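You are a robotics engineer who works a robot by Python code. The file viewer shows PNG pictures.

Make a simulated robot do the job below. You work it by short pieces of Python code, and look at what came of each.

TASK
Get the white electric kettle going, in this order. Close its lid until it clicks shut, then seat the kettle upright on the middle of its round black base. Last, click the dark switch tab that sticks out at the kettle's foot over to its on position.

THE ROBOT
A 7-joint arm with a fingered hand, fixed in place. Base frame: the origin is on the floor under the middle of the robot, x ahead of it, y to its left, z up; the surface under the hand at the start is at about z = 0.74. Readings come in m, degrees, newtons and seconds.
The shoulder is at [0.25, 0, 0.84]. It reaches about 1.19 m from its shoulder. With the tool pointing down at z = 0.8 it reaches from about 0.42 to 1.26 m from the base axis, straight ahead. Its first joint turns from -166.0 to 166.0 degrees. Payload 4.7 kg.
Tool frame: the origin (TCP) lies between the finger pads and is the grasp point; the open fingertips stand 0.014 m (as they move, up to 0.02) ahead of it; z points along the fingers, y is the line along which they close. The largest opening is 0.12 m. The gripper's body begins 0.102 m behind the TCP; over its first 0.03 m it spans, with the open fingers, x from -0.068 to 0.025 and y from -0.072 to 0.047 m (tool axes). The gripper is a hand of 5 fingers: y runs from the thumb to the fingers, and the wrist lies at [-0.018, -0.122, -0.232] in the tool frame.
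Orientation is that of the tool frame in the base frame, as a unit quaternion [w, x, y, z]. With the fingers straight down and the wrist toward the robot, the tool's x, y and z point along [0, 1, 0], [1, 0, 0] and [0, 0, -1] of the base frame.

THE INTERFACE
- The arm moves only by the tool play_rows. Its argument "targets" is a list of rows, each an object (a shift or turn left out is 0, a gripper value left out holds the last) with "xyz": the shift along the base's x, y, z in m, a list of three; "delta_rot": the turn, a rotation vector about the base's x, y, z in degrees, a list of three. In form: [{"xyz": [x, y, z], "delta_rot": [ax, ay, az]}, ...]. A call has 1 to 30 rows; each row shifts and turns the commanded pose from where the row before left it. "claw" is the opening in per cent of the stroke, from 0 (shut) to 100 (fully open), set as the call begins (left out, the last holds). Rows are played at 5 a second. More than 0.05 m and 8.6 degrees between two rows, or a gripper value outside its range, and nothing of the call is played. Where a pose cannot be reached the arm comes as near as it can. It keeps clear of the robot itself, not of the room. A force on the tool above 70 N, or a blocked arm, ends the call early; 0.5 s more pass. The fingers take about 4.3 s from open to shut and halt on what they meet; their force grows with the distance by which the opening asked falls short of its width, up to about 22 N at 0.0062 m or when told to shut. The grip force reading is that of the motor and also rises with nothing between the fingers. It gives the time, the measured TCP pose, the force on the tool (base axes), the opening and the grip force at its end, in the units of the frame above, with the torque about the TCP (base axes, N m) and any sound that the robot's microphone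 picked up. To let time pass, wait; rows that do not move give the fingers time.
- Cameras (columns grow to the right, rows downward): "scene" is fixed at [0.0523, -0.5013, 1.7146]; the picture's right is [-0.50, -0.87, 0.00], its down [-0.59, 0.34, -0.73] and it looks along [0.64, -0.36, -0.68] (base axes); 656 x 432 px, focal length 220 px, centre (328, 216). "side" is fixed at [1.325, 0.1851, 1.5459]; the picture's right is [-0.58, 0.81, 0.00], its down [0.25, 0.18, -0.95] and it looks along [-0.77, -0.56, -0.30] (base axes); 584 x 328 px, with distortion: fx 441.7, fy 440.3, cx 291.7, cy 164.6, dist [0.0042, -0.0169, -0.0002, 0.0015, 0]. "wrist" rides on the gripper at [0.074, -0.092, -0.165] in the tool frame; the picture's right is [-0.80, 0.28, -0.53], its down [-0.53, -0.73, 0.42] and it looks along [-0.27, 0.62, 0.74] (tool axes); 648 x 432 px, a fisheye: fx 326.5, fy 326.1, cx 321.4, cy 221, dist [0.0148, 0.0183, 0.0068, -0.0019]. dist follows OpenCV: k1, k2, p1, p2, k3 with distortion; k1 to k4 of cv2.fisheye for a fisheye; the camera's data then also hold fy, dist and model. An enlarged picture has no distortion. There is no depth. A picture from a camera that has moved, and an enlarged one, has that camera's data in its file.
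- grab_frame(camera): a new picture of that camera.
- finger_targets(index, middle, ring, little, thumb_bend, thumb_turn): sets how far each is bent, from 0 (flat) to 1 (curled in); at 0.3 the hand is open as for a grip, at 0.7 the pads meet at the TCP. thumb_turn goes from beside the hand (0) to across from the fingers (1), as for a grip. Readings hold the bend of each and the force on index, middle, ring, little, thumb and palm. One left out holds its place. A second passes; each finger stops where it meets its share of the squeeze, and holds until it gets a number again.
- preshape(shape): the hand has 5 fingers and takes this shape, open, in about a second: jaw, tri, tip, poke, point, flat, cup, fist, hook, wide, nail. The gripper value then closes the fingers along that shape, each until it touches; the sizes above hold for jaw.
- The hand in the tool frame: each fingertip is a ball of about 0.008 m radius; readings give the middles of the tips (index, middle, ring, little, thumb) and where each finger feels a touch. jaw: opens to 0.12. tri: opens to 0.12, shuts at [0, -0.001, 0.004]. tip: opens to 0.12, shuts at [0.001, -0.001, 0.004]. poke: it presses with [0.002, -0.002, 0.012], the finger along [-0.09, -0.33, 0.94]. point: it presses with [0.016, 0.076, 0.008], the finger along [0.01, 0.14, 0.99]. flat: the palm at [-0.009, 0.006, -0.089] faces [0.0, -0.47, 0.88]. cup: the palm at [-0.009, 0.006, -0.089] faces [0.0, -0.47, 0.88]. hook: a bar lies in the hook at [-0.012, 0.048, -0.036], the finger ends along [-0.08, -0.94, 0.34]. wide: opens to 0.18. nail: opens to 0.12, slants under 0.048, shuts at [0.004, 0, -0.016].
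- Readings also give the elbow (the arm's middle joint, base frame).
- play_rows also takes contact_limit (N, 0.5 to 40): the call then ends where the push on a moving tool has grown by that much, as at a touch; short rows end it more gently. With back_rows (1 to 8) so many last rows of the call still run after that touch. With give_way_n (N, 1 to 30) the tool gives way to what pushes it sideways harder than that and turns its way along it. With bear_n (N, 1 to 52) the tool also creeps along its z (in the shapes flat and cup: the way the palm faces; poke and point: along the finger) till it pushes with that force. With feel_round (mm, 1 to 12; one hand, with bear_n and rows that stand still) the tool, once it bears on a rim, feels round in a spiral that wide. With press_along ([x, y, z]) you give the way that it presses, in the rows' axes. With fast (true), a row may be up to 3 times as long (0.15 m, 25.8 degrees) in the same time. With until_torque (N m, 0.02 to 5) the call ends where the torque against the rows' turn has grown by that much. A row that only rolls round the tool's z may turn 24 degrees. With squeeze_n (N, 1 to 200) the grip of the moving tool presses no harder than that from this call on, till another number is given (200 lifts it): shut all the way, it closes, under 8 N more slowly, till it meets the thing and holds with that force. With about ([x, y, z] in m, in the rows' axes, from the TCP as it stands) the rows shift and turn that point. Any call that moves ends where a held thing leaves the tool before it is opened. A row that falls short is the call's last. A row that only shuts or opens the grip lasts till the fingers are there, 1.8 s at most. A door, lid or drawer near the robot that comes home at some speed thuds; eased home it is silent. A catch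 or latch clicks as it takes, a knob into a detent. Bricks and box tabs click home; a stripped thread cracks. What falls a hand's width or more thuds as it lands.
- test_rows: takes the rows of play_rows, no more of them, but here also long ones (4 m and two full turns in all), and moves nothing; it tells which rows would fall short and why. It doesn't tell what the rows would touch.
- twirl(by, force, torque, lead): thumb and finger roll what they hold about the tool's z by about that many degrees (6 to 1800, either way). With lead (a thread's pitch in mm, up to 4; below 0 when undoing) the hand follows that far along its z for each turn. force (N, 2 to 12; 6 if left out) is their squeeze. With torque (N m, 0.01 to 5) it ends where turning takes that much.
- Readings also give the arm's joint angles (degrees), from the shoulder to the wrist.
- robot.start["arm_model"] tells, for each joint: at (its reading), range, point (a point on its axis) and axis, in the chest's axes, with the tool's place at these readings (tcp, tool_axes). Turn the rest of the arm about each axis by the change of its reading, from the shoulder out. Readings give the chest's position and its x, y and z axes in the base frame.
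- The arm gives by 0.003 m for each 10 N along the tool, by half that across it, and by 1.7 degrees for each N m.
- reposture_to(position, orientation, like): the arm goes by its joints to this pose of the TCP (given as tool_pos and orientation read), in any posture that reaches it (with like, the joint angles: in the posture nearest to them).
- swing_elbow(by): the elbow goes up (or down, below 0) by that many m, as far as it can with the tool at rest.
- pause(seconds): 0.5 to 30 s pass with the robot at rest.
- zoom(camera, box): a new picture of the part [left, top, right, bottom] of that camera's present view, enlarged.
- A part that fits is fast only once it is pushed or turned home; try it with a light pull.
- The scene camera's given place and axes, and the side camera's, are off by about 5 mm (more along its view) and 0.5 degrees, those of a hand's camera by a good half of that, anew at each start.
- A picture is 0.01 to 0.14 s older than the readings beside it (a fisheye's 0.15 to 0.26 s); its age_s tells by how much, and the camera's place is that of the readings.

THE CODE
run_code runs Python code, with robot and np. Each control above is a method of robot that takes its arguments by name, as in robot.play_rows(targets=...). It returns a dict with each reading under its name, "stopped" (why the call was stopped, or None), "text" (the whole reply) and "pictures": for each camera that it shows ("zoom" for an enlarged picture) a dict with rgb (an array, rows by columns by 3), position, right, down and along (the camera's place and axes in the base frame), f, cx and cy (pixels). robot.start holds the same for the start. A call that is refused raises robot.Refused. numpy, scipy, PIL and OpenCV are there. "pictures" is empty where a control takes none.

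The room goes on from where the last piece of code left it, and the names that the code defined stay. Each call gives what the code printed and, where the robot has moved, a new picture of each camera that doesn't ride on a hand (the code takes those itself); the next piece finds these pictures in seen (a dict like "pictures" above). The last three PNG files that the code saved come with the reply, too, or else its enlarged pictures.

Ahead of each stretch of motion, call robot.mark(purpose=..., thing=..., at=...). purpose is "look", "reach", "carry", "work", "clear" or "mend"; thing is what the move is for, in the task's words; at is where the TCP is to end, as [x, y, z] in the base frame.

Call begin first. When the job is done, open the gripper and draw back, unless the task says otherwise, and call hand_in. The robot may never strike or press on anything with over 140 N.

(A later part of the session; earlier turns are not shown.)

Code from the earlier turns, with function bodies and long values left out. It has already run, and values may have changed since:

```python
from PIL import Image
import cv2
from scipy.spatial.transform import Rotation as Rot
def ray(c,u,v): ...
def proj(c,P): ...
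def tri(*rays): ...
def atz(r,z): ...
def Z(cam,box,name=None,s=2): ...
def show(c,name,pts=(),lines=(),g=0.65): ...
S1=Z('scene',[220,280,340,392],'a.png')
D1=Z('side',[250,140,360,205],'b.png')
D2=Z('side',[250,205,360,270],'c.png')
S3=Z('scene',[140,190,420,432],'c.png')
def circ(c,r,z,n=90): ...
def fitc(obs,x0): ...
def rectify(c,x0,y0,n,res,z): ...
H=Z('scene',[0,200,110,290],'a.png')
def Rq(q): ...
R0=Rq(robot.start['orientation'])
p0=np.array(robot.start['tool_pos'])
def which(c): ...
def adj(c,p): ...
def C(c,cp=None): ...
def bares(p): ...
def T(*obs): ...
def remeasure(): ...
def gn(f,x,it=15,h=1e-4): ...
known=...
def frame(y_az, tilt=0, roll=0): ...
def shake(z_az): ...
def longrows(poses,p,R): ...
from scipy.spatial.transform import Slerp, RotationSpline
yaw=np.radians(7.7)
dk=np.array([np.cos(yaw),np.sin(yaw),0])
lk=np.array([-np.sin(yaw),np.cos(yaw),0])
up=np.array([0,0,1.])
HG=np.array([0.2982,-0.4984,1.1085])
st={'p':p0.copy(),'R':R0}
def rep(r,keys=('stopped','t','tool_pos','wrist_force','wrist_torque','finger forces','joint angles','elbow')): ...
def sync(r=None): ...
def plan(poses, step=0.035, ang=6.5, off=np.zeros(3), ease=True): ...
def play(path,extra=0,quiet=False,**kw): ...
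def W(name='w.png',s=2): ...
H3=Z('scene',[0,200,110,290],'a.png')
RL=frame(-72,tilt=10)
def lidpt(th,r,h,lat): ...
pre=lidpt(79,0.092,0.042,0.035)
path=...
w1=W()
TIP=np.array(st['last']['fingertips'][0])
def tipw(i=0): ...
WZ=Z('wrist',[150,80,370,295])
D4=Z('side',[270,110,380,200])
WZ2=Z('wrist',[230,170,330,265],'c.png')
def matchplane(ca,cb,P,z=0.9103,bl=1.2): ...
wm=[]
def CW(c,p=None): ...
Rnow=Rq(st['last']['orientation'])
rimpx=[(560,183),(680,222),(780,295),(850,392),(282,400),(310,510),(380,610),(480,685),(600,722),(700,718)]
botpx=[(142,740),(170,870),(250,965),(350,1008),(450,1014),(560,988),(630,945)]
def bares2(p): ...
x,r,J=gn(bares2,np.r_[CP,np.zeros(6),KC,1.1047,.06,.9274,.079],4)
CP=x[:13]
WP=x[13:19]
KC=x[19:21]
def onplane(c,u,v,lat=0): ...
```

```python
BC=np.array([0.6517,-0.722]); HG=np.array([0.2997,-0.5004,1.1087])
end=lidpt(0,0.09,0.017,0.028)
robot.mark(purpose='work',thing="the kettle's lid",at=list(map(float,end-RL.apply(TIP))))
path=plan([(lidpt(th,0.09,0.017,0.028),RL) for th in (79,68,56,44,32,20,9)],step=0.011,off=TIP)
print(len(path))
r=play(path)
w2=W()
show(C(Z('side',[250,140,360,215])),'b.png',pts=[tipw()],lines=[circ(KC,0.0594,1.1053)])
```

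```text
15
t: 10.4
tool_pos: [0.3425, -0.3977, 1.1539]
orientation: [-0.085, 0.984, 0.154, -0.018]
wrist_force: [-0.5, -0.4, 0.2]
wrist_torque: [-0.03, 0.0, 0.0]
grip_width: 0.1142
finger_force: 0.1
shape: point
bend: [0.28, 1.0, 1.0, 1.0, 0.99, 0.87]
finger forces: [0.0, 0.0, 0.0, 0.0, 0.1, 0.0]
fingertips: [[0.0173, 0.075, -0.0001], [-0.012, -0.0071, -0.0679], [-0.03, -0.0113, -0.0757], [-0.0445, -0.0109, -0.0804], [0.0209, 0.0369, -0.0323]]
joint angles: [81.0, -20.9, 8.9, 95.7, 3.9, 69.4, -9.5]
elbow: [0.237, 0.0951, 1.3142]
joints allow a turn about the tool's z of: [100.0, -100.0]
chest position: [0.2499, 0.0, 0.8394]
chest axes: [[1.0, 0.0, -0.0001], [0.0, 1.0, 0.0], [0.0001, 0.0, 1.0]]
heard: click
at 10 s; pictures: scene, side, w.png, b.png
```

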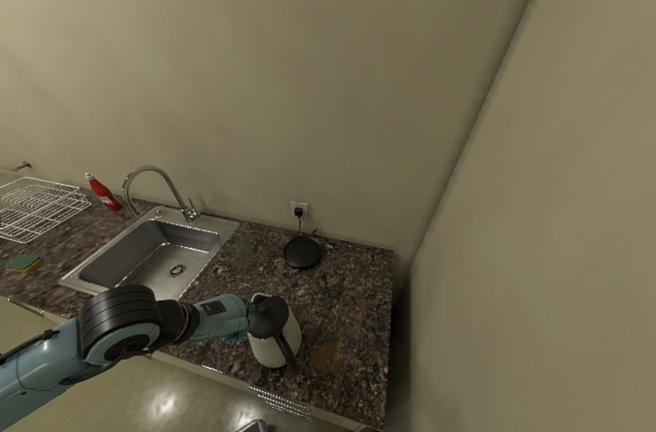

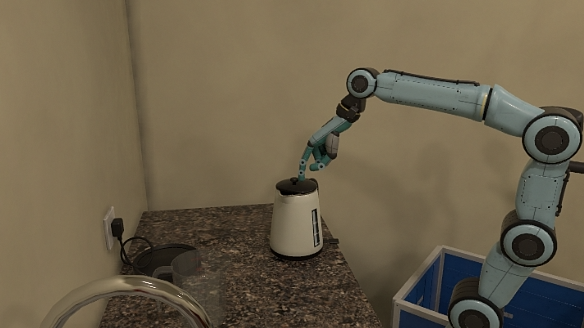

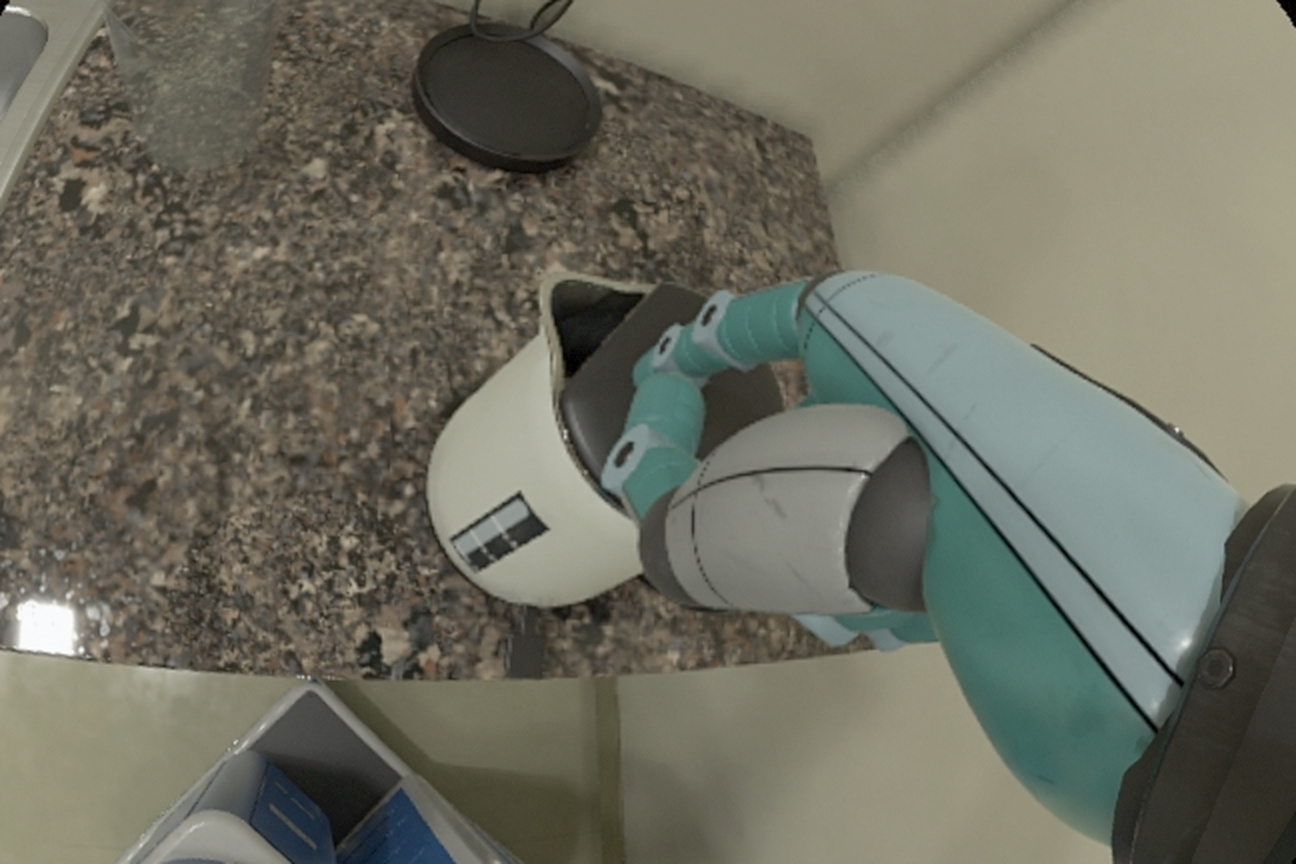

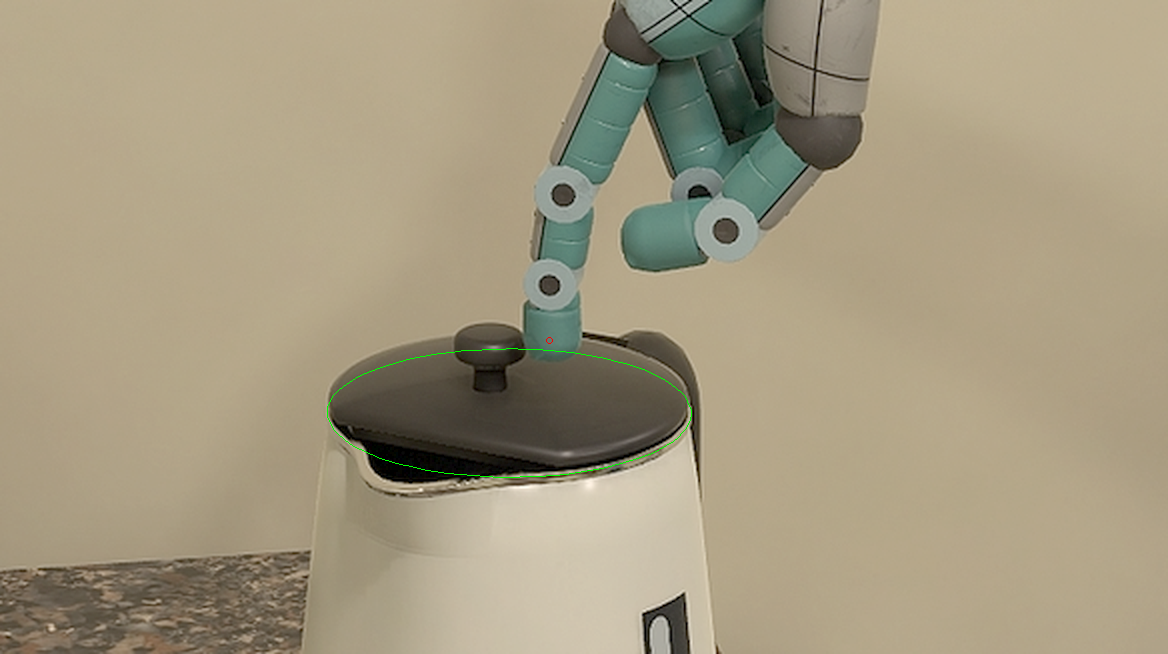

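```python
Lb=Z('side',[270,170,325,201],'a.png')
path=plan([(lidpt(0,0.088,0.008,0.028),RL)],step=0.004,off=TIP,ease=False)
r=play(path,contact_limit=6)
print(tipw())
La=Z('side',[270,170,325,201],'b.png')
```

```text
t: 12.5
tool_pos: [0.3433, -0.3972, 1.1353]
orientation: [-0.083, 0.984, 0.157, -0.014]
wrist_force: [-0.3, 0.7, 1.6]
wrist_torque: [-0.13, -0.05, 0.06]
grip_width: 0.0001
finger_force: 0.0
shape: point
bend: [0.28, 1.0, 1.0, 1.0, 0.99, 0.87]
finger forces: [1.8, 0.0, 0.0, 0.0, 0.0, 0.0]
fingertips: [[0.0173, 0.075, -0.0001], [-0.012, -0.0071, -0.0679], [-0.03, -0.0113, -0.0757], [-0.0445, -0.0109, -0.0804], [0.0209, 0.0369, -0.0323]]
touch: [[0.0128, 0.0834, 0.0067], -, -, -, -]
joint angles: [81.0, -22.1, 10.0, 98.2, 4.3, 66.7, -9.8]
elbow: [0.2321, 0.1015, 1.3129]
joints allow a turn about the tool's z of: [110.0, -100.0]
chest position: [0.2499, 0.0, 0.8394]
chest axes: [[1.0, 0.0, -0.0001], [0.0, 1.0, 0.0], [0.0001, 0.0, 1.0]]
stopped in row 6: the force on the tool changed by as much as was asked; the commanded pose now lies on the row's line, as far along as the tool got
[ 0.38274485 -0.4620996   1.12279218]
at 12 s; pictures: scene, side, a.png, b.png
```

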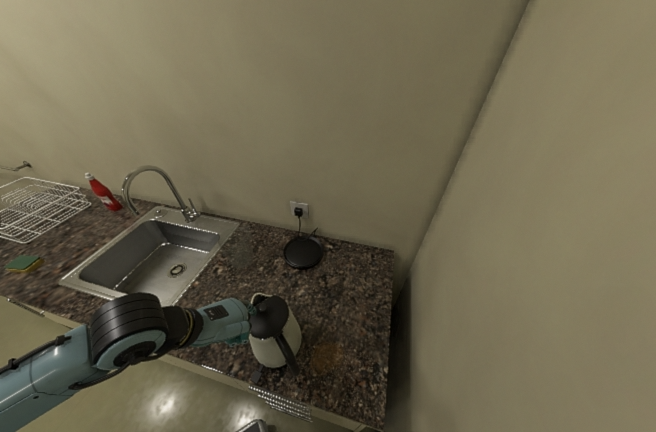

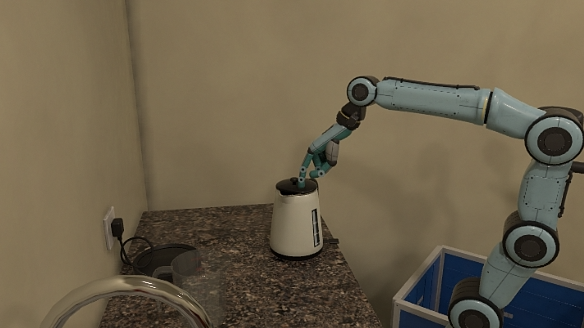

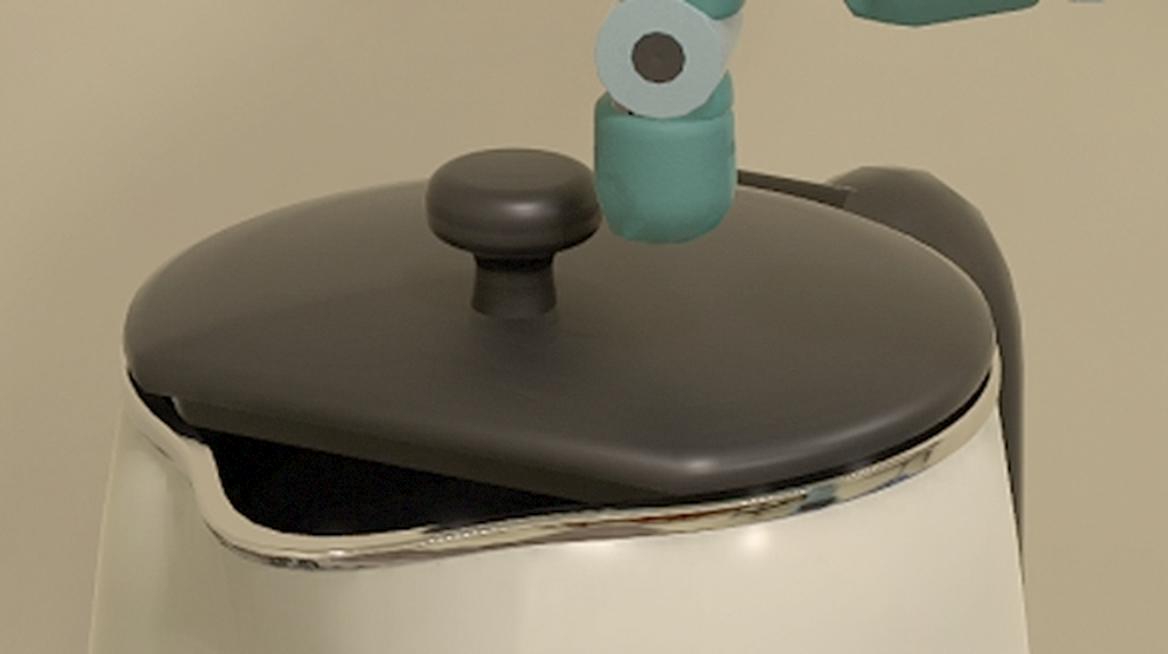

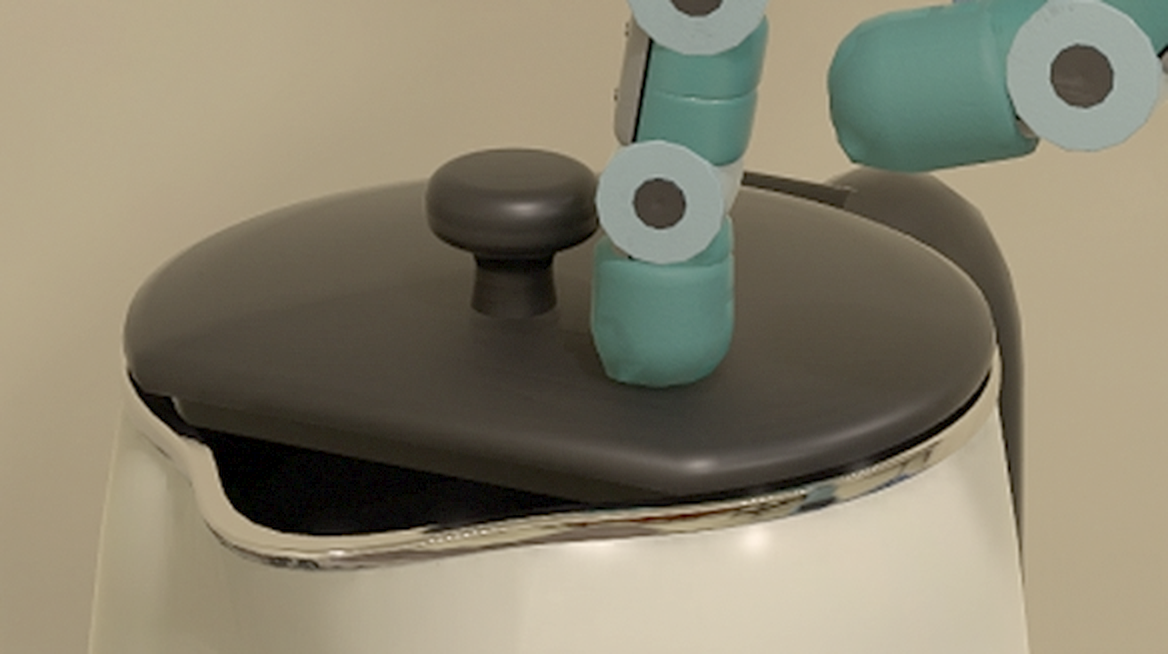

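```python
show(C(La),'b.png',lines=[circ(KC,0.0594,1.1053),circ(KC,0.0594,1.111)])
print('corners',onplane(C(La),145,393,-0.038),onplane(C(La),700,482,0.038))
def intool(c,u,v,x,p,R):
    o,d=ray(c,u,v);o=R.inv().apply(o-p);d=R.inv().apply(d);return (o+d*(x-o[0])/d[0]).round(4)
pp=np.array([0.2282,-0.3999,1.218])
for n,uv,x_ in [('mcp',(633,25),0.012),('pip',(580,154),0.023),('dip',(567,228),0.024),('tip',(568,272),0.017),('mid pip',(684,155),-0.004),('th ip',(710,178),0.035),('th mcp',(785,100),0.02)]:
    print(n,intool(C(D4),*uv,x_,pp,Rnow))
for n,uv,x_ in [('l mcp',(635,290),-0.055),('l pip',(735,357),-0.062),('l dip',(688,412),-0.058),('l tip',(595,415),-0.046),('r dip',(635,450),-0.04)]:
    print(n,intool(C(H3),*uv,x_,p0,R0))
for n,uv,x_ in [('l pip',(735,302),-0.062),('l dip',(777,323),-0.06),('i pip',(540,380),0.0),('i dip',(616,413),0)]:
    print(n,intool(C(H),*uv,x_,p0,R0))
```

```text
corners [0.0467 1.1093] [0.0339 1.1061]
mcp [ 0.012   0.0352 -0.0954]
pip [ 0.023   0.0612 -0.0488]
dip [ 0.024   0.0708 -0.0199]
tip [ 0.017   0.0752 -0.0003]
mid pip [-0.004   0.0264 -0.0386]
th ip [ 0.035   0.008  -0.0365]
th mcp [ 0.02   -0.0219 -0.0609]
l mcp [-0.055   0.0209 -0.0856]
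l pip [-0.062   0.017  -0.0519]
l dip [-0.058  -0.0142 -0.0564]
l tip [-0.046  -0.0246 -0.0723]
r dip [-0.04   -0.0158 -0.0488]
l pip [-0.062   0.0399 -0.0589]
l dip [-0.06    0.0509 -0.0388]
i pip [ 0.      0.0466 -0.0455]
i dip [ 0.      0.0582 -0.0162]
at 12 s; pictures: b.png
```

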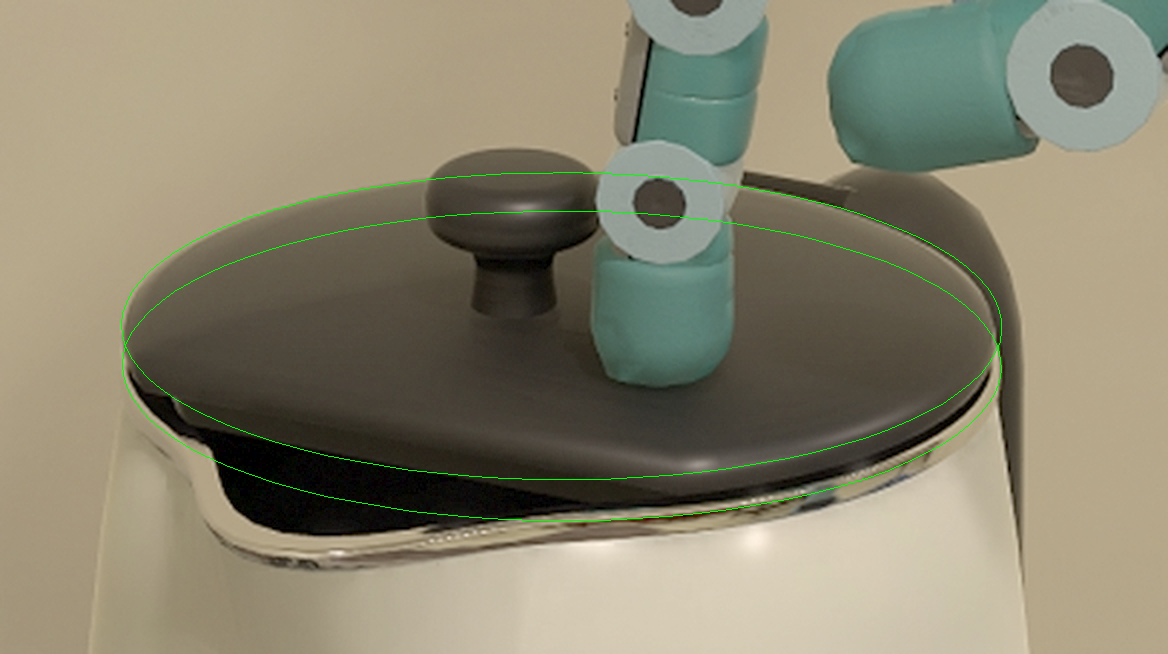

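```python
for uv in [(1245,5),(1125,275)]:
    o,d=ray(C(S3),*uv); n=np.array([1,-1,0.]); P=o+d*(1.55-o@n)/(d@n); print('wall corner',P.round(3),(P[0]+P[1]))
K3=np.r_[KC,0]
hp=np.array([(-0.06,1.089),(-0.096,1.09),(-0.111,1.083),(-0.121,1.062),(-0.123,1.03),(-0.124,1.0),(-0.123,0.973),(-0.112,0.958),(-0.095,0.951),(-0.075,0.948)])
hp=np.concatenate([np.linspace(hp[i],hp[i+1],5,endpoint=False) for i in range(len(hp)-1)])
HP=K3+hp[:,:1]*dk+hp[:,1:]*up
def kdist(P,K3=K3,HP=HP,dz=0):
    r=np.linalg.norm(P[:,:2]-K3[:2],axis=1); z=P[:,2]-dz; rb=np.interp(z,[0.93,1.11],[0.079,0.06])
    db=np.hypot(np.maximum(r-rb,0),np.maximum(z-1.115,0))
    dh=np.linalg.norm(P[:,None]-HP[None],axis=2).min(1)-0.012
    dn=np.linalg.norm(P-(K3+0.012*dk+(1.13+dz)*up),axis=1)-0.014
    return db.min(),dh.min(),dn.min()
fist=np.array([(x_,y,z) for x_ in np.linspace(-0.069,0.033,6) for y,z in [(0.049,-0.03),(0.03,-0.022),(0,-0.026),(-0.03,-0.045),(-0.062,-0.1),(0.05,-0.09)]]+[(0.017,0.075,0.008),(0.017,0.08,-0.02),(0.007,0.075,0)])
Hc=K3-0.123*dk+1.047*up
RG=shake(7.7)
preg=Hc-RG.apply([0,0.005,0.025])
sl=Slerp([0,1],Rot.concatenate([st['R'],RG]))
poses=[(st['p']+[-0.015,0,0.035],sl(0.04)),((0.245,-0.445,1.165),sl(0.45)),(preg,RG)]
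path=plan(poses,step=0.03,ang=6.5)
for p,R in path:
    wr=p+R.apply([-0.018,-0.122,-0.232]); print(p.round(3),np.round(kdist(p+R.apply(fist)),3),wr.round(3),round(wr[0]+wr[1],3))
print(robot.test_rows(targets=longrows(path,st['p'],st['R']))['text'])
```

```text
wall corner [ 0.388 -1.162  1.266] -0.7730589050301632
wall corner [ 0.388 -1.162  0.819] -0.7731723130409881
[ 0.34  -0.397  1.146] [0.011 0.072 0.011] [ 0.294 -0.326  1.395] -0.031
[ 0.332 -0.397  1.168] [0.033 0.083 0.021] [ 0.278 -0.327  1.415] -0.048
[ 0.318 -0.399  1.17 ] [0.039 0.079 0.026] [ 0.243 -0.33   1.413] -0.087
[ 0.302 -0.404  1.17 ] [0.042 0.071 0.033] [ 0.203 -0.338  1.404] -0.135
[ 0.286 -0.413  1.169] [0.045 0.065 0.044] [ 0.162 -0.348  1.392] -0.186
[ 0.269 -0.424  1.168] [0.047 0.062 0.059] [ 0.123 -0.359  1.377] -0.236
[ 0.256 -0.434  1.167] [0.05  0.063 0.073] [ 0.089 -0.37   1.359] -0.281
[ 0.246 -0.444  1.165] [0.055 0.064 0.085] [ 0.06  -0.379  1.34 ] -0.319
[ 0.24  -0.452  1.162] [0.059 0.064 0.094] [ 0.037 -0.386  1.316] -0.349
[ 0.234 -0.46   1.154] [0.061 0.061 0.103] [ 0.017 -0.392  1.287] -0.375
[ 0.229 -0.468  1.143] [0.063 0.055 0.111] [ 0.    -0.398  1.252] -0.398
[ 0.224 -0.476  1.128] [0.066 0.048 0.119] [-0.014 -0.403  1.213] -0.416
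[ 0.22  -0.483  1.111] [0.071 0.042 0.128] [-0.024 -0.407  1.17 ] -0.431
[ 0.217 -0.491  1.091] [0.08  0.039 0.139] [-0.03  -0.411  1.125] -0.441
[ 0.216 -0.499  1.07 ] [0.086 0.039 0.152] [-0.033 -0.414  1.077] -0.447
[ 0.215 -0.504  1.054] [0.09  0.04  0.161] [-0.032 -0.416  1.044] -0.448
[ 0.215 -0.507  1.047] [0.092 0.038 0.166] [-0.031 -0.417  1.029] -0.448
every row is in reach
fingertips at the last pose, as now bent (base frame): [[0.225, -0.58, 1.063], [0.146, -0.507, 1.034], [0.139, -0.505, 1.016], [0.134, -0.506, 1.002], [0.188, -0.547, 1.067]]
at 12 s; pictures: scene, side
```

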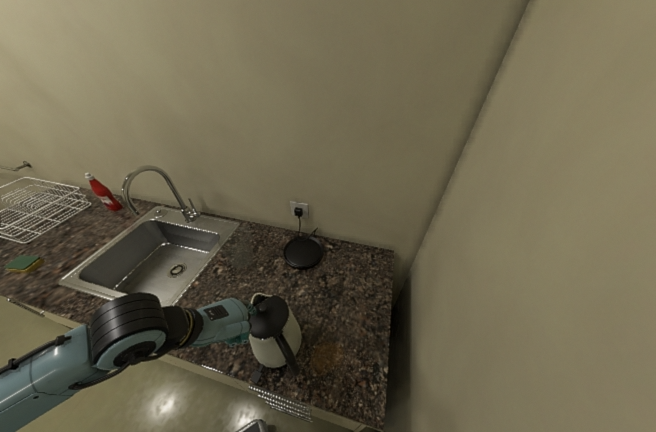

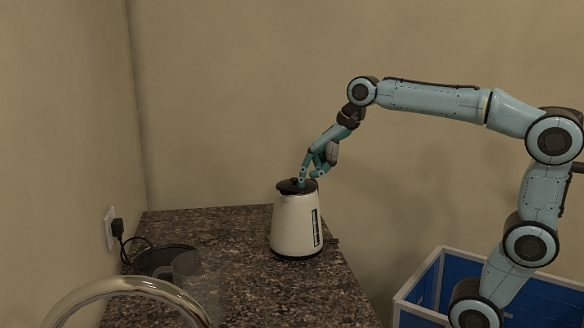

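```python
preg=Hc-RG.apply([0,0.005,0.04])
robot.mark(purpose='reach',thing="the kettle's handle",at=list(map(float,Hc-RG.apply([0,0.02,-0.062]))))
poses=[(st['p']+[-0.012,0.002,0.035],sl(0.04)),((0.24,-0.445,1.16),sl(0.45)),(preg,RG)]
r=play(plan(poses,step=0.03,ang=6.5))
if not r['stopped']:
    r=robot.preshape(shape='hook');rep(r)
def Wc(name='w.png'):
    c=W(None); c['Rt']=Rq(st['last']['orientation']); c=CW(c)
    if name: show(c,name)
    return c
def WZc(box,name=None,s=2):
    c=Z('wrist',box,s=s); c['Rt']=Rq(st['last']['orientation']); c=CW(c)
    if name: show(c,name)
    return c
w3=Wc(None);show(w3,'w.png',pts=[tipw(i) for i in range(5)],lines=[HP,circ(KC,0.0594,1.1053),circ(KC,0.079,0.9274)])
S5=C(Z('scene',[200,320,350,432]));show(S5,'a.png',pts=[tipw(i) for i in range(5)],lines=[HP])
```

```text
t: 16.3
tool_pos: [0.1974, -0.5065, 1.0469]
orientation: [-0.048, 0.706, 0.049, 0.705]
wrist_force: [-0.1, -0.4, -0.1]
wrist_torque: [0.03, -0.03, 0.01]
grip_width: 0.0001
finger_force: 0.0
shape: point
bend: [0.28, 1.0, 1.0, 1.0, 0.99, 0.87]
finger forces: [0.0, 0.0, 0.0, 0.0, 0.0, 0.0]
fingertips: [[0.016, 0.0745, -0.0005], [-0.012, -0.0071, -0.0679], [-0.03, -0.0113, -0.0757], [-0.0445, -0.0109, -0.0804], [0.0209, 0.0369, -0.0323]]
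joint angles: [125.5, 1.5, 26.4, 102.8, 85.9, 94.7, -40.9]
elbow: [0.1583, -0.1271, 1.282]
joints allow a turn about the tool's z of: [110.0, -40.0]
chest position: [0.2498, -0.0001, 0.8394]
chest axes: [[1.0, 0.0, 0.0], [0.0, 1.0, 0.0001], [0.0, -0.0001, 1.0]]
t: 17.9
tool_pos: [0.1975, -0.5065, 1.0468]
orientation: [-0.047, 0.706, 0.048, 0.705]
wrist_force: [-0.3, -0.1, 0.2]
wrist_torque: [0.0, 0.04, 0.01]
grip_width: 0.0402
finger_force: 0.1
shape: hook
bend: [0.58, 0.5, 0.54, 0.63, 0.77, 0.17]
finger forces: [0.0, 0.1, 0.0, 0.0, 0.0, 0.0]
fingertips: [[0.009, 0.04, -0.0183], [-0.0124, 0.0467, -0.0113], [-0.0329, 0.0399, -0.0168], [-0.0557, 0.0291, -0.0332], [0.0582, 0.0597, -0.0513]]
joint angles: [125.5, 1.5, 26.4, 102.9, 85.8, 94.7, -40.9]
elbow: [0.1583, -0.1271, 1.282]
chest position: [0.2498, -0.0001, 0.8394]
chest axes: [[1.0, 0.0, -0.0001], [0.0, 1.0, 0.0001], [0.0001, -0.0001, 1.0]]
at 18 s; pictures: scene, side, w.png, a.png
```

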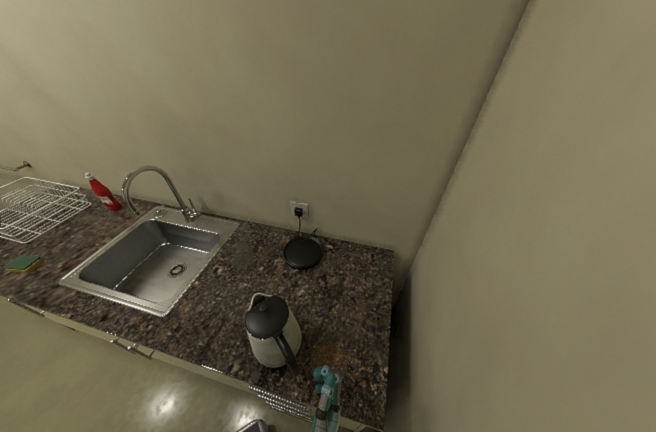

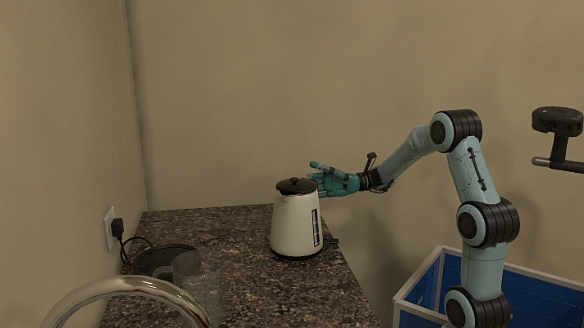

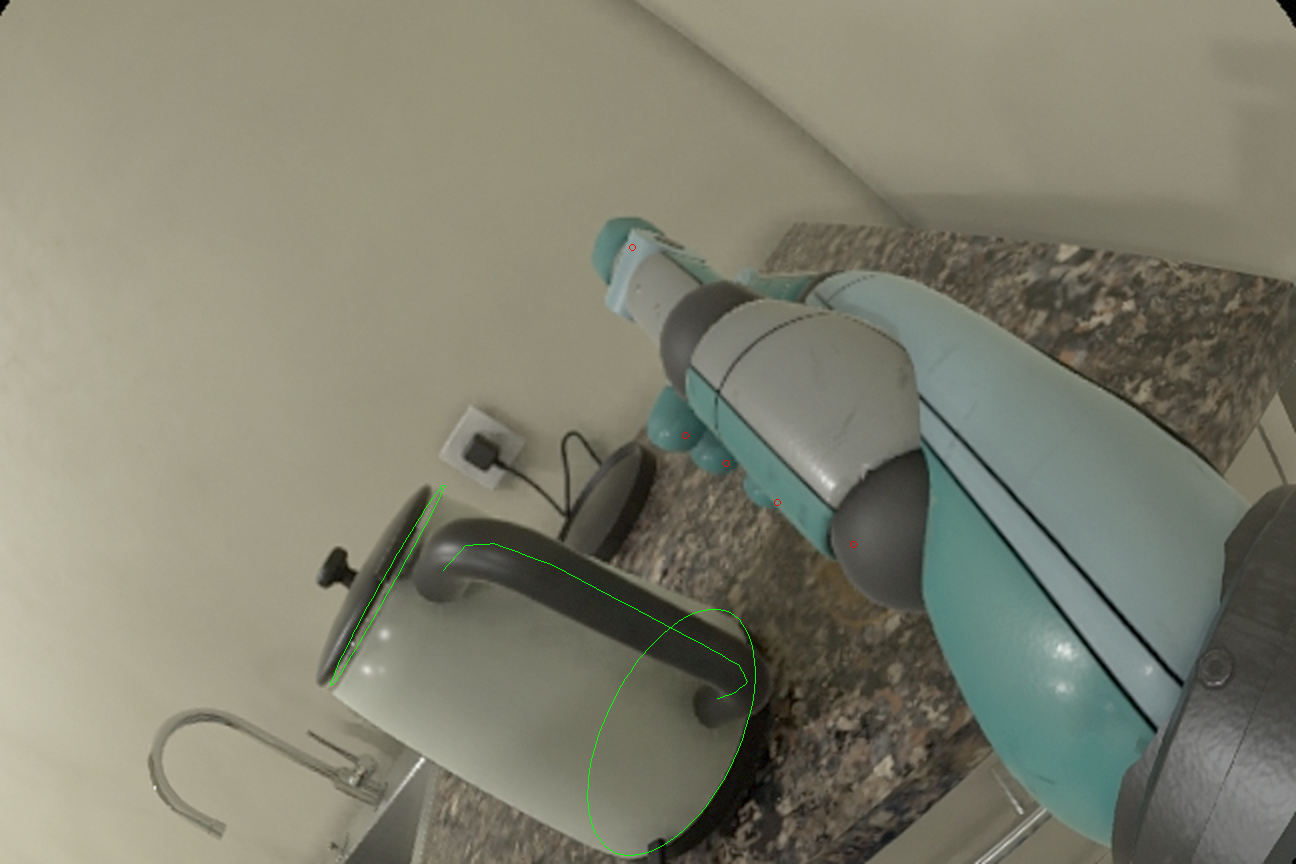

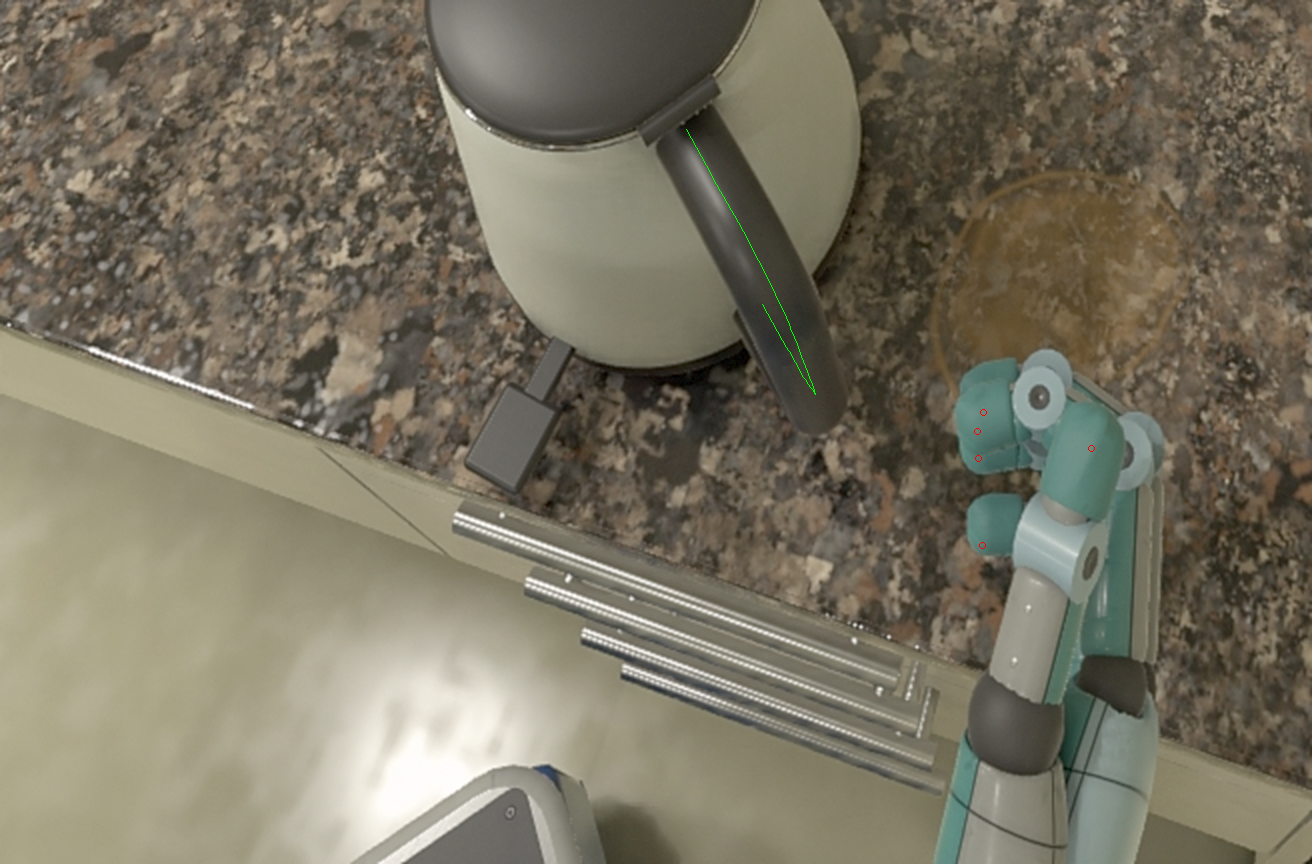

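```python
WZ3=WZc([180,230,400,432]);show(WZ3,'a.png',lines=[HP])
L=st['last'];pp=np.array(L['tool_pos']);Rn=Rq(L['orientation'])
for n,uv,x_ in [('i dip',(1040,397),0.02),('i pip',(1126,453),0.02),('i tip',(982,418),0.009)]:
    print(n,intool(S5,*uv,x_,pp,Rn))
P,e=tri(ray(w3,718,340),ray(S5,1015,722));print('th mcp',Rn.inv().apply(P-pp),e)
print('handle',[onplane(w3,u,v) for u,v in [(445,560),(480,545),(520,560),(600,600),(700,652),(745,680),(720,705)]])
# body silhouette radius
for c,uv in [(D2,(233,400)),(D2,(240,270)),(D2,(252,130)),(D2,(267,5)),(D2,(760,380)),(D2,(752,230)),(D2,(738,95)),(D2,(727,5)),(D1,(270,645)),(D1,(727,645))]:
    o,d=ray(C(c),*uv);t=(KC-o[:2])@d[:2]/(d[:2]@d[:2]);P=o+t*d;print(round(P[2],3),np.linalg.norm(P[:2]-KC).round(4),end=' | ')
D5=C(Z('side',[290,145,400,210]));show(D5,'b.png',pts=[tipw(i) for i in range(5)]+[pp+Rn.apply([-0.009,0.006,-0.089])])
```

```text
i dip [ 0.02    0.0601 -0.0252]
i pip [ 0.02    0.0726 -0.0532]
i tip [ 0.009   0.0433 -0.0163]
th mcp [ 0.03806381  0.00701351 -0.08435163] [0.0, 0.0]
handle [array([-0.0718,  1.0918]), array([-0.1037,  1.0862]), array([-0.1105,  1.0711]), array([-0.1149,  1.037 ]), array([-0.1166,  0.9886]), array([-0.1124,  0.96  ]), array([-0.073 ,  0.9422])]
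0.924 0.078 | 0.967 0.0752 | 1.011 0.0711 | 1.05 0.0662 | 0.932 0.0775 | 0.98 0.0742 | 1.022 0.0694 | 1.05 0.0658 | 1.054 0.0653 | 1.054 0.0657 |
at 18 s; pictures: a.png, b.png
```

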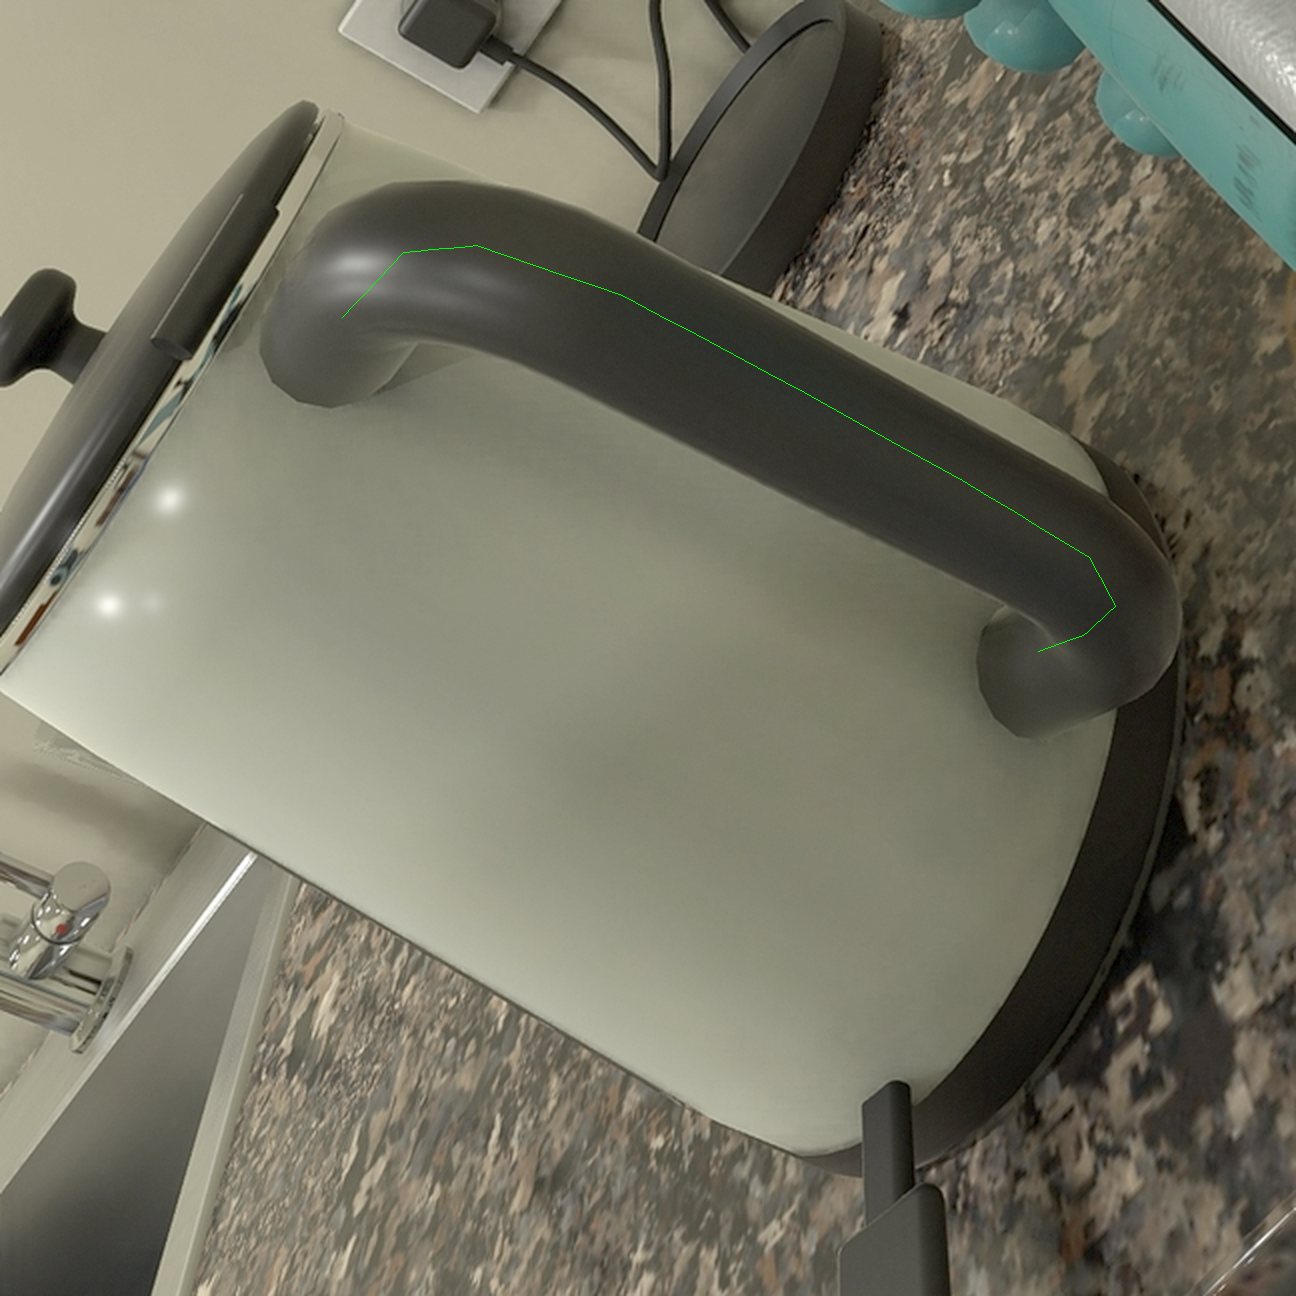

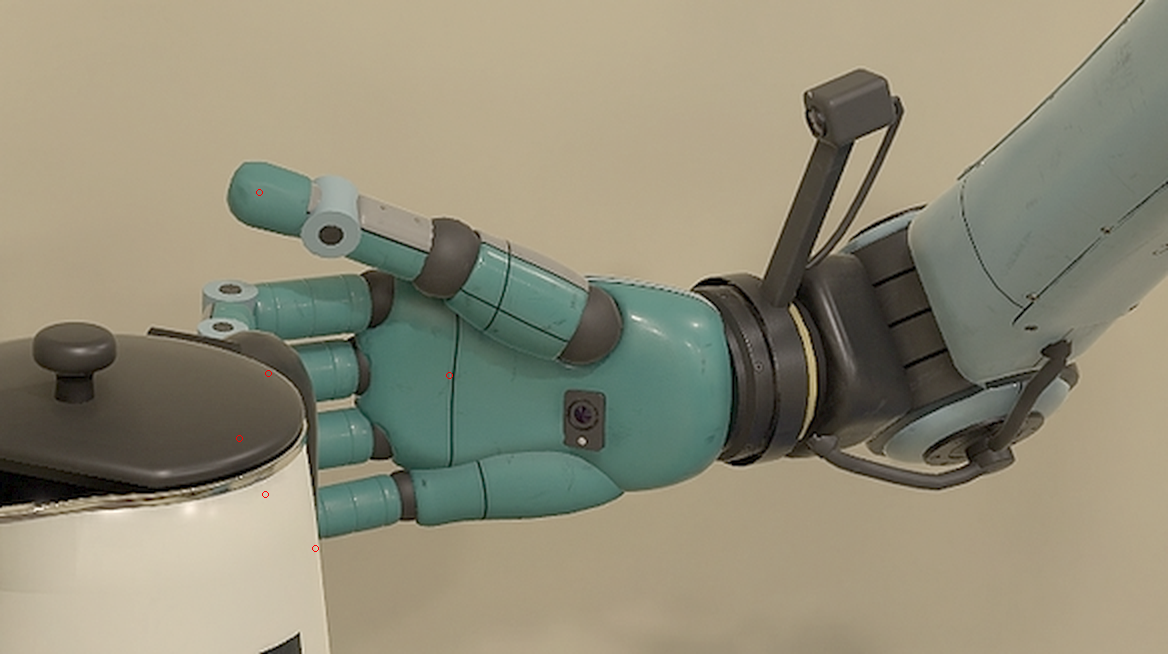

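```python
WZ3r=Z('wrist',[180,230,400,432]);WZ3r['Rt']=Rn
def hline(kc,q):
    Rh,zt,zb,rc,rt,ya=q
    a=np.linspace(0,np.pi/2,25)
    pts=np.concatenate([np.linspace((-0.05,zt),(-Rh+rc,zt),40),np.stack([-Rh+rc-rc*np.sin(a),zt-rc+rc*np.cos(a)],1),np.linspace((-Rh,zt-rc),(-Rh,zb+rc),100),np.stack([-Rh+rc-rc*np.cos(a),zb+rc-rc*np.sin(a)],1),np.linspace((-Rh+rc,zb),(-0.065,zb),40)])
    return np.r_[kc,0]+pts[:,:1]*np.array([np.cos(ya),np.sin(ya),0])+pts[:,1:]*up
sil={'S1':[(625,472),(660,540),(695,605),(730,690),(752,730),(780,744),(803,728),(808,695),(790,635),(750,545),(715,475),(685,428)],
 'WZ2':[(600,407),(700,497),(800,580),(880,660),(800,230),(930,338),(1050,450),(850,778),(740,878),(620,900),(500,820),(400,750),(280,910),(420,1005),(560,1090),(700,1120),(830,1060),(920,1010)],
 'WZ3':[(280,295),(330,215),(440,181),(560,202),(700,265),(900,380),(1080,483),(1150,535),(1181,615),(1160,680),(1090,718),(430,342),(550,378),(750,478),(950,578)]}
def bares3(p):
    r=list(bares2(p[:25]));w=p[13:19];kc=p[19:21];Hl=hline(kc,p[25:31])
    w3_=adj(CW(WZ3r,w),p[31:37]); r+=list(p[31:34]/0.001)+list(p[34:37]/0.003)
    for k,c in(('S1',C(S1,p)),('WZ2',CW(WZ2,w)),('WZ3',w3_)):
        for uv in sil[k]:
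            o,d=ray(c,*uv); r.append((np.linalg.norm(np.cross(Hl-o,d),axis=1).min()-p[29])/0.0008)
    for uv in [(100,757),(300,880),(500,998),(700,1112),(400,145),(850,337),(980,392)]:
        o,d=ray(w3_,*uv);t=np.linspace(0.2,0.5,300)[:,None];P=o+t*d
        r.append((np.linalg.norm(P[:,:2]-kc,axis=1)-np.interp(P[:,2],[0.93,0.97,1.015,1.052,1.1],[0.078,0.075,0.0705,0.0657,0.059])).min()/0.001)
    return np.array(r)
x3,r,J=gn(bares3,np.r_[x,0.12,1.089,0.947,0.028,0.011,yaw,np.zeros(6)],5)
print(x3.round(4),r[-55:].round(1),np.degrees(x3[30]))
im=Image.new('RGB',(10,10));im.save('a.png')
```

```text
[ 4.6000e-03 -7.0000e-04 -3.3000e-03 -5.9000e-03 -5.0000e-03 -2.5000e-03
 -2.5000e-03 -1.5000e-03  5.0000e-04 -6.0000e-04 -1.3000e-03 -2.0000e-04
  9.1210e-01  1.3000e-03 -4.8000e-03 -1.2000e-03  6.3000e-03  2.4000e-03
 -2.8000e-03  3.6310e-01 -4.9020e-01  1.1061e+00  5.9100e-02  9.2860e-01
  7.8300e-02  1.2350e-01  1.0908e+00  9.5310e-01  2.9100e-02  1.1400e-02
  1.3550e-01  1.0000e-04 -1.3000e-03 -2.0000e-04  2.3000e-03 -7.0000e-04
 -3.2000e-03] [ 0.8 -0.2 -1.1 -0.3  0.4 -4.4 -0.1  0.4  0.9  0.7 -0.9 -1.  -0.7  0.8
 -0.1  0.5  0.5 -0.1  0.1 -0.2  0.7  0.8  1.5 -1.4  0.3  0.6 -1.3  1.1
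 -1.2 -0.5  0.5 -0.1 -0.3 -1.4  1.9  0.1 -0.7 -0.3  0.1  0.5  1.  -0.1
 -0.5 -0.3  0.7  1.8  0.7 -0.9  1.   0.3 -0.2  0.1  0.4 -0.4  0.9] 7.76555879420584
at 18 s; pictures: a.png
```

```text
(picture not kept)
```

```python
CP=x3[:13];WP=x3[13:19];KC=x3[19:21];K3=np.r_[KC,0];HQ=x3[25:31];HP=hline(KC,HQ)
Hc=K3-0.1235*dk+1.047*up
RG=shake(1.0)
def hpose(y,z,R): return (Hc-R.apply([0,y,z]),R)
path=plan([hpose(0.0,-0.015,shake(4)),hpose(0.003,-0.047,shake(2)),hpose(0.019,-0.065,RG)],step=0.013)
robot.mark(purpose='reach',thing="the kettle's handle",at=list(map(float,path[-1][0])))
r=play(path)
w4=Wc(None);show(w4,'w.png',pts=[tipw(i) for i in range(5)],lines=[HP,circ(KC,0.0594,1.1061),circ(KC,0.0783,0.9286)])
S6=C(Z('scene',[220,300,350,420]));show(S6,'a.png',pts=[tipw(i) for i in range(5)],lines=[HP])
```

```text
t: 20.5
tool_pos: [0.3029, -0.4857, 1.0461]
orientation: [-0.009, 0.707, 0.008, 0.707]
wrist_force: [-2.2, -2.2, 1.8]
wrist_torque: [-0.01, 0.02, 0.07]
grip_width: 0.0399
finger_force: 0.1
shape: hook
bend: [0.59, 0.52, 0.58, 0.67, 0.76, 0.13]
finger forces: [0.1, 0.1, 0.0, 0.0, 3.0, 0.0]
fingertips: [[0.009, 0.04, -0.0183], [-0.0118, 0.0444, -0.0126], [-0.0334, 0.0366, -0.019], [-0.0552, 0.0251, -0.0357], [0.0585, 0.0579, -0.0501]]
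touch: [-, -, -, -, [0.0404, 0.0212, -0.0645]]
joint angles: [116.2, -10.7, 28.8, 116.0, 96.6, 83.2, -44.4]
elbow: [0.2193, -0.0648, 1.2975]
joints allow a turn about the tool's z of: [130.0, -60.0]
chest position: [0.2498, -0.0001, 0.8394]
chest axes: [[1.0, -0.0002, 0.0], [0.0002, 1.0, 0.0001], [0.0, -0.0001, 1.0]]
at 20 s; pictures: scene, side, w.png, a.png
```

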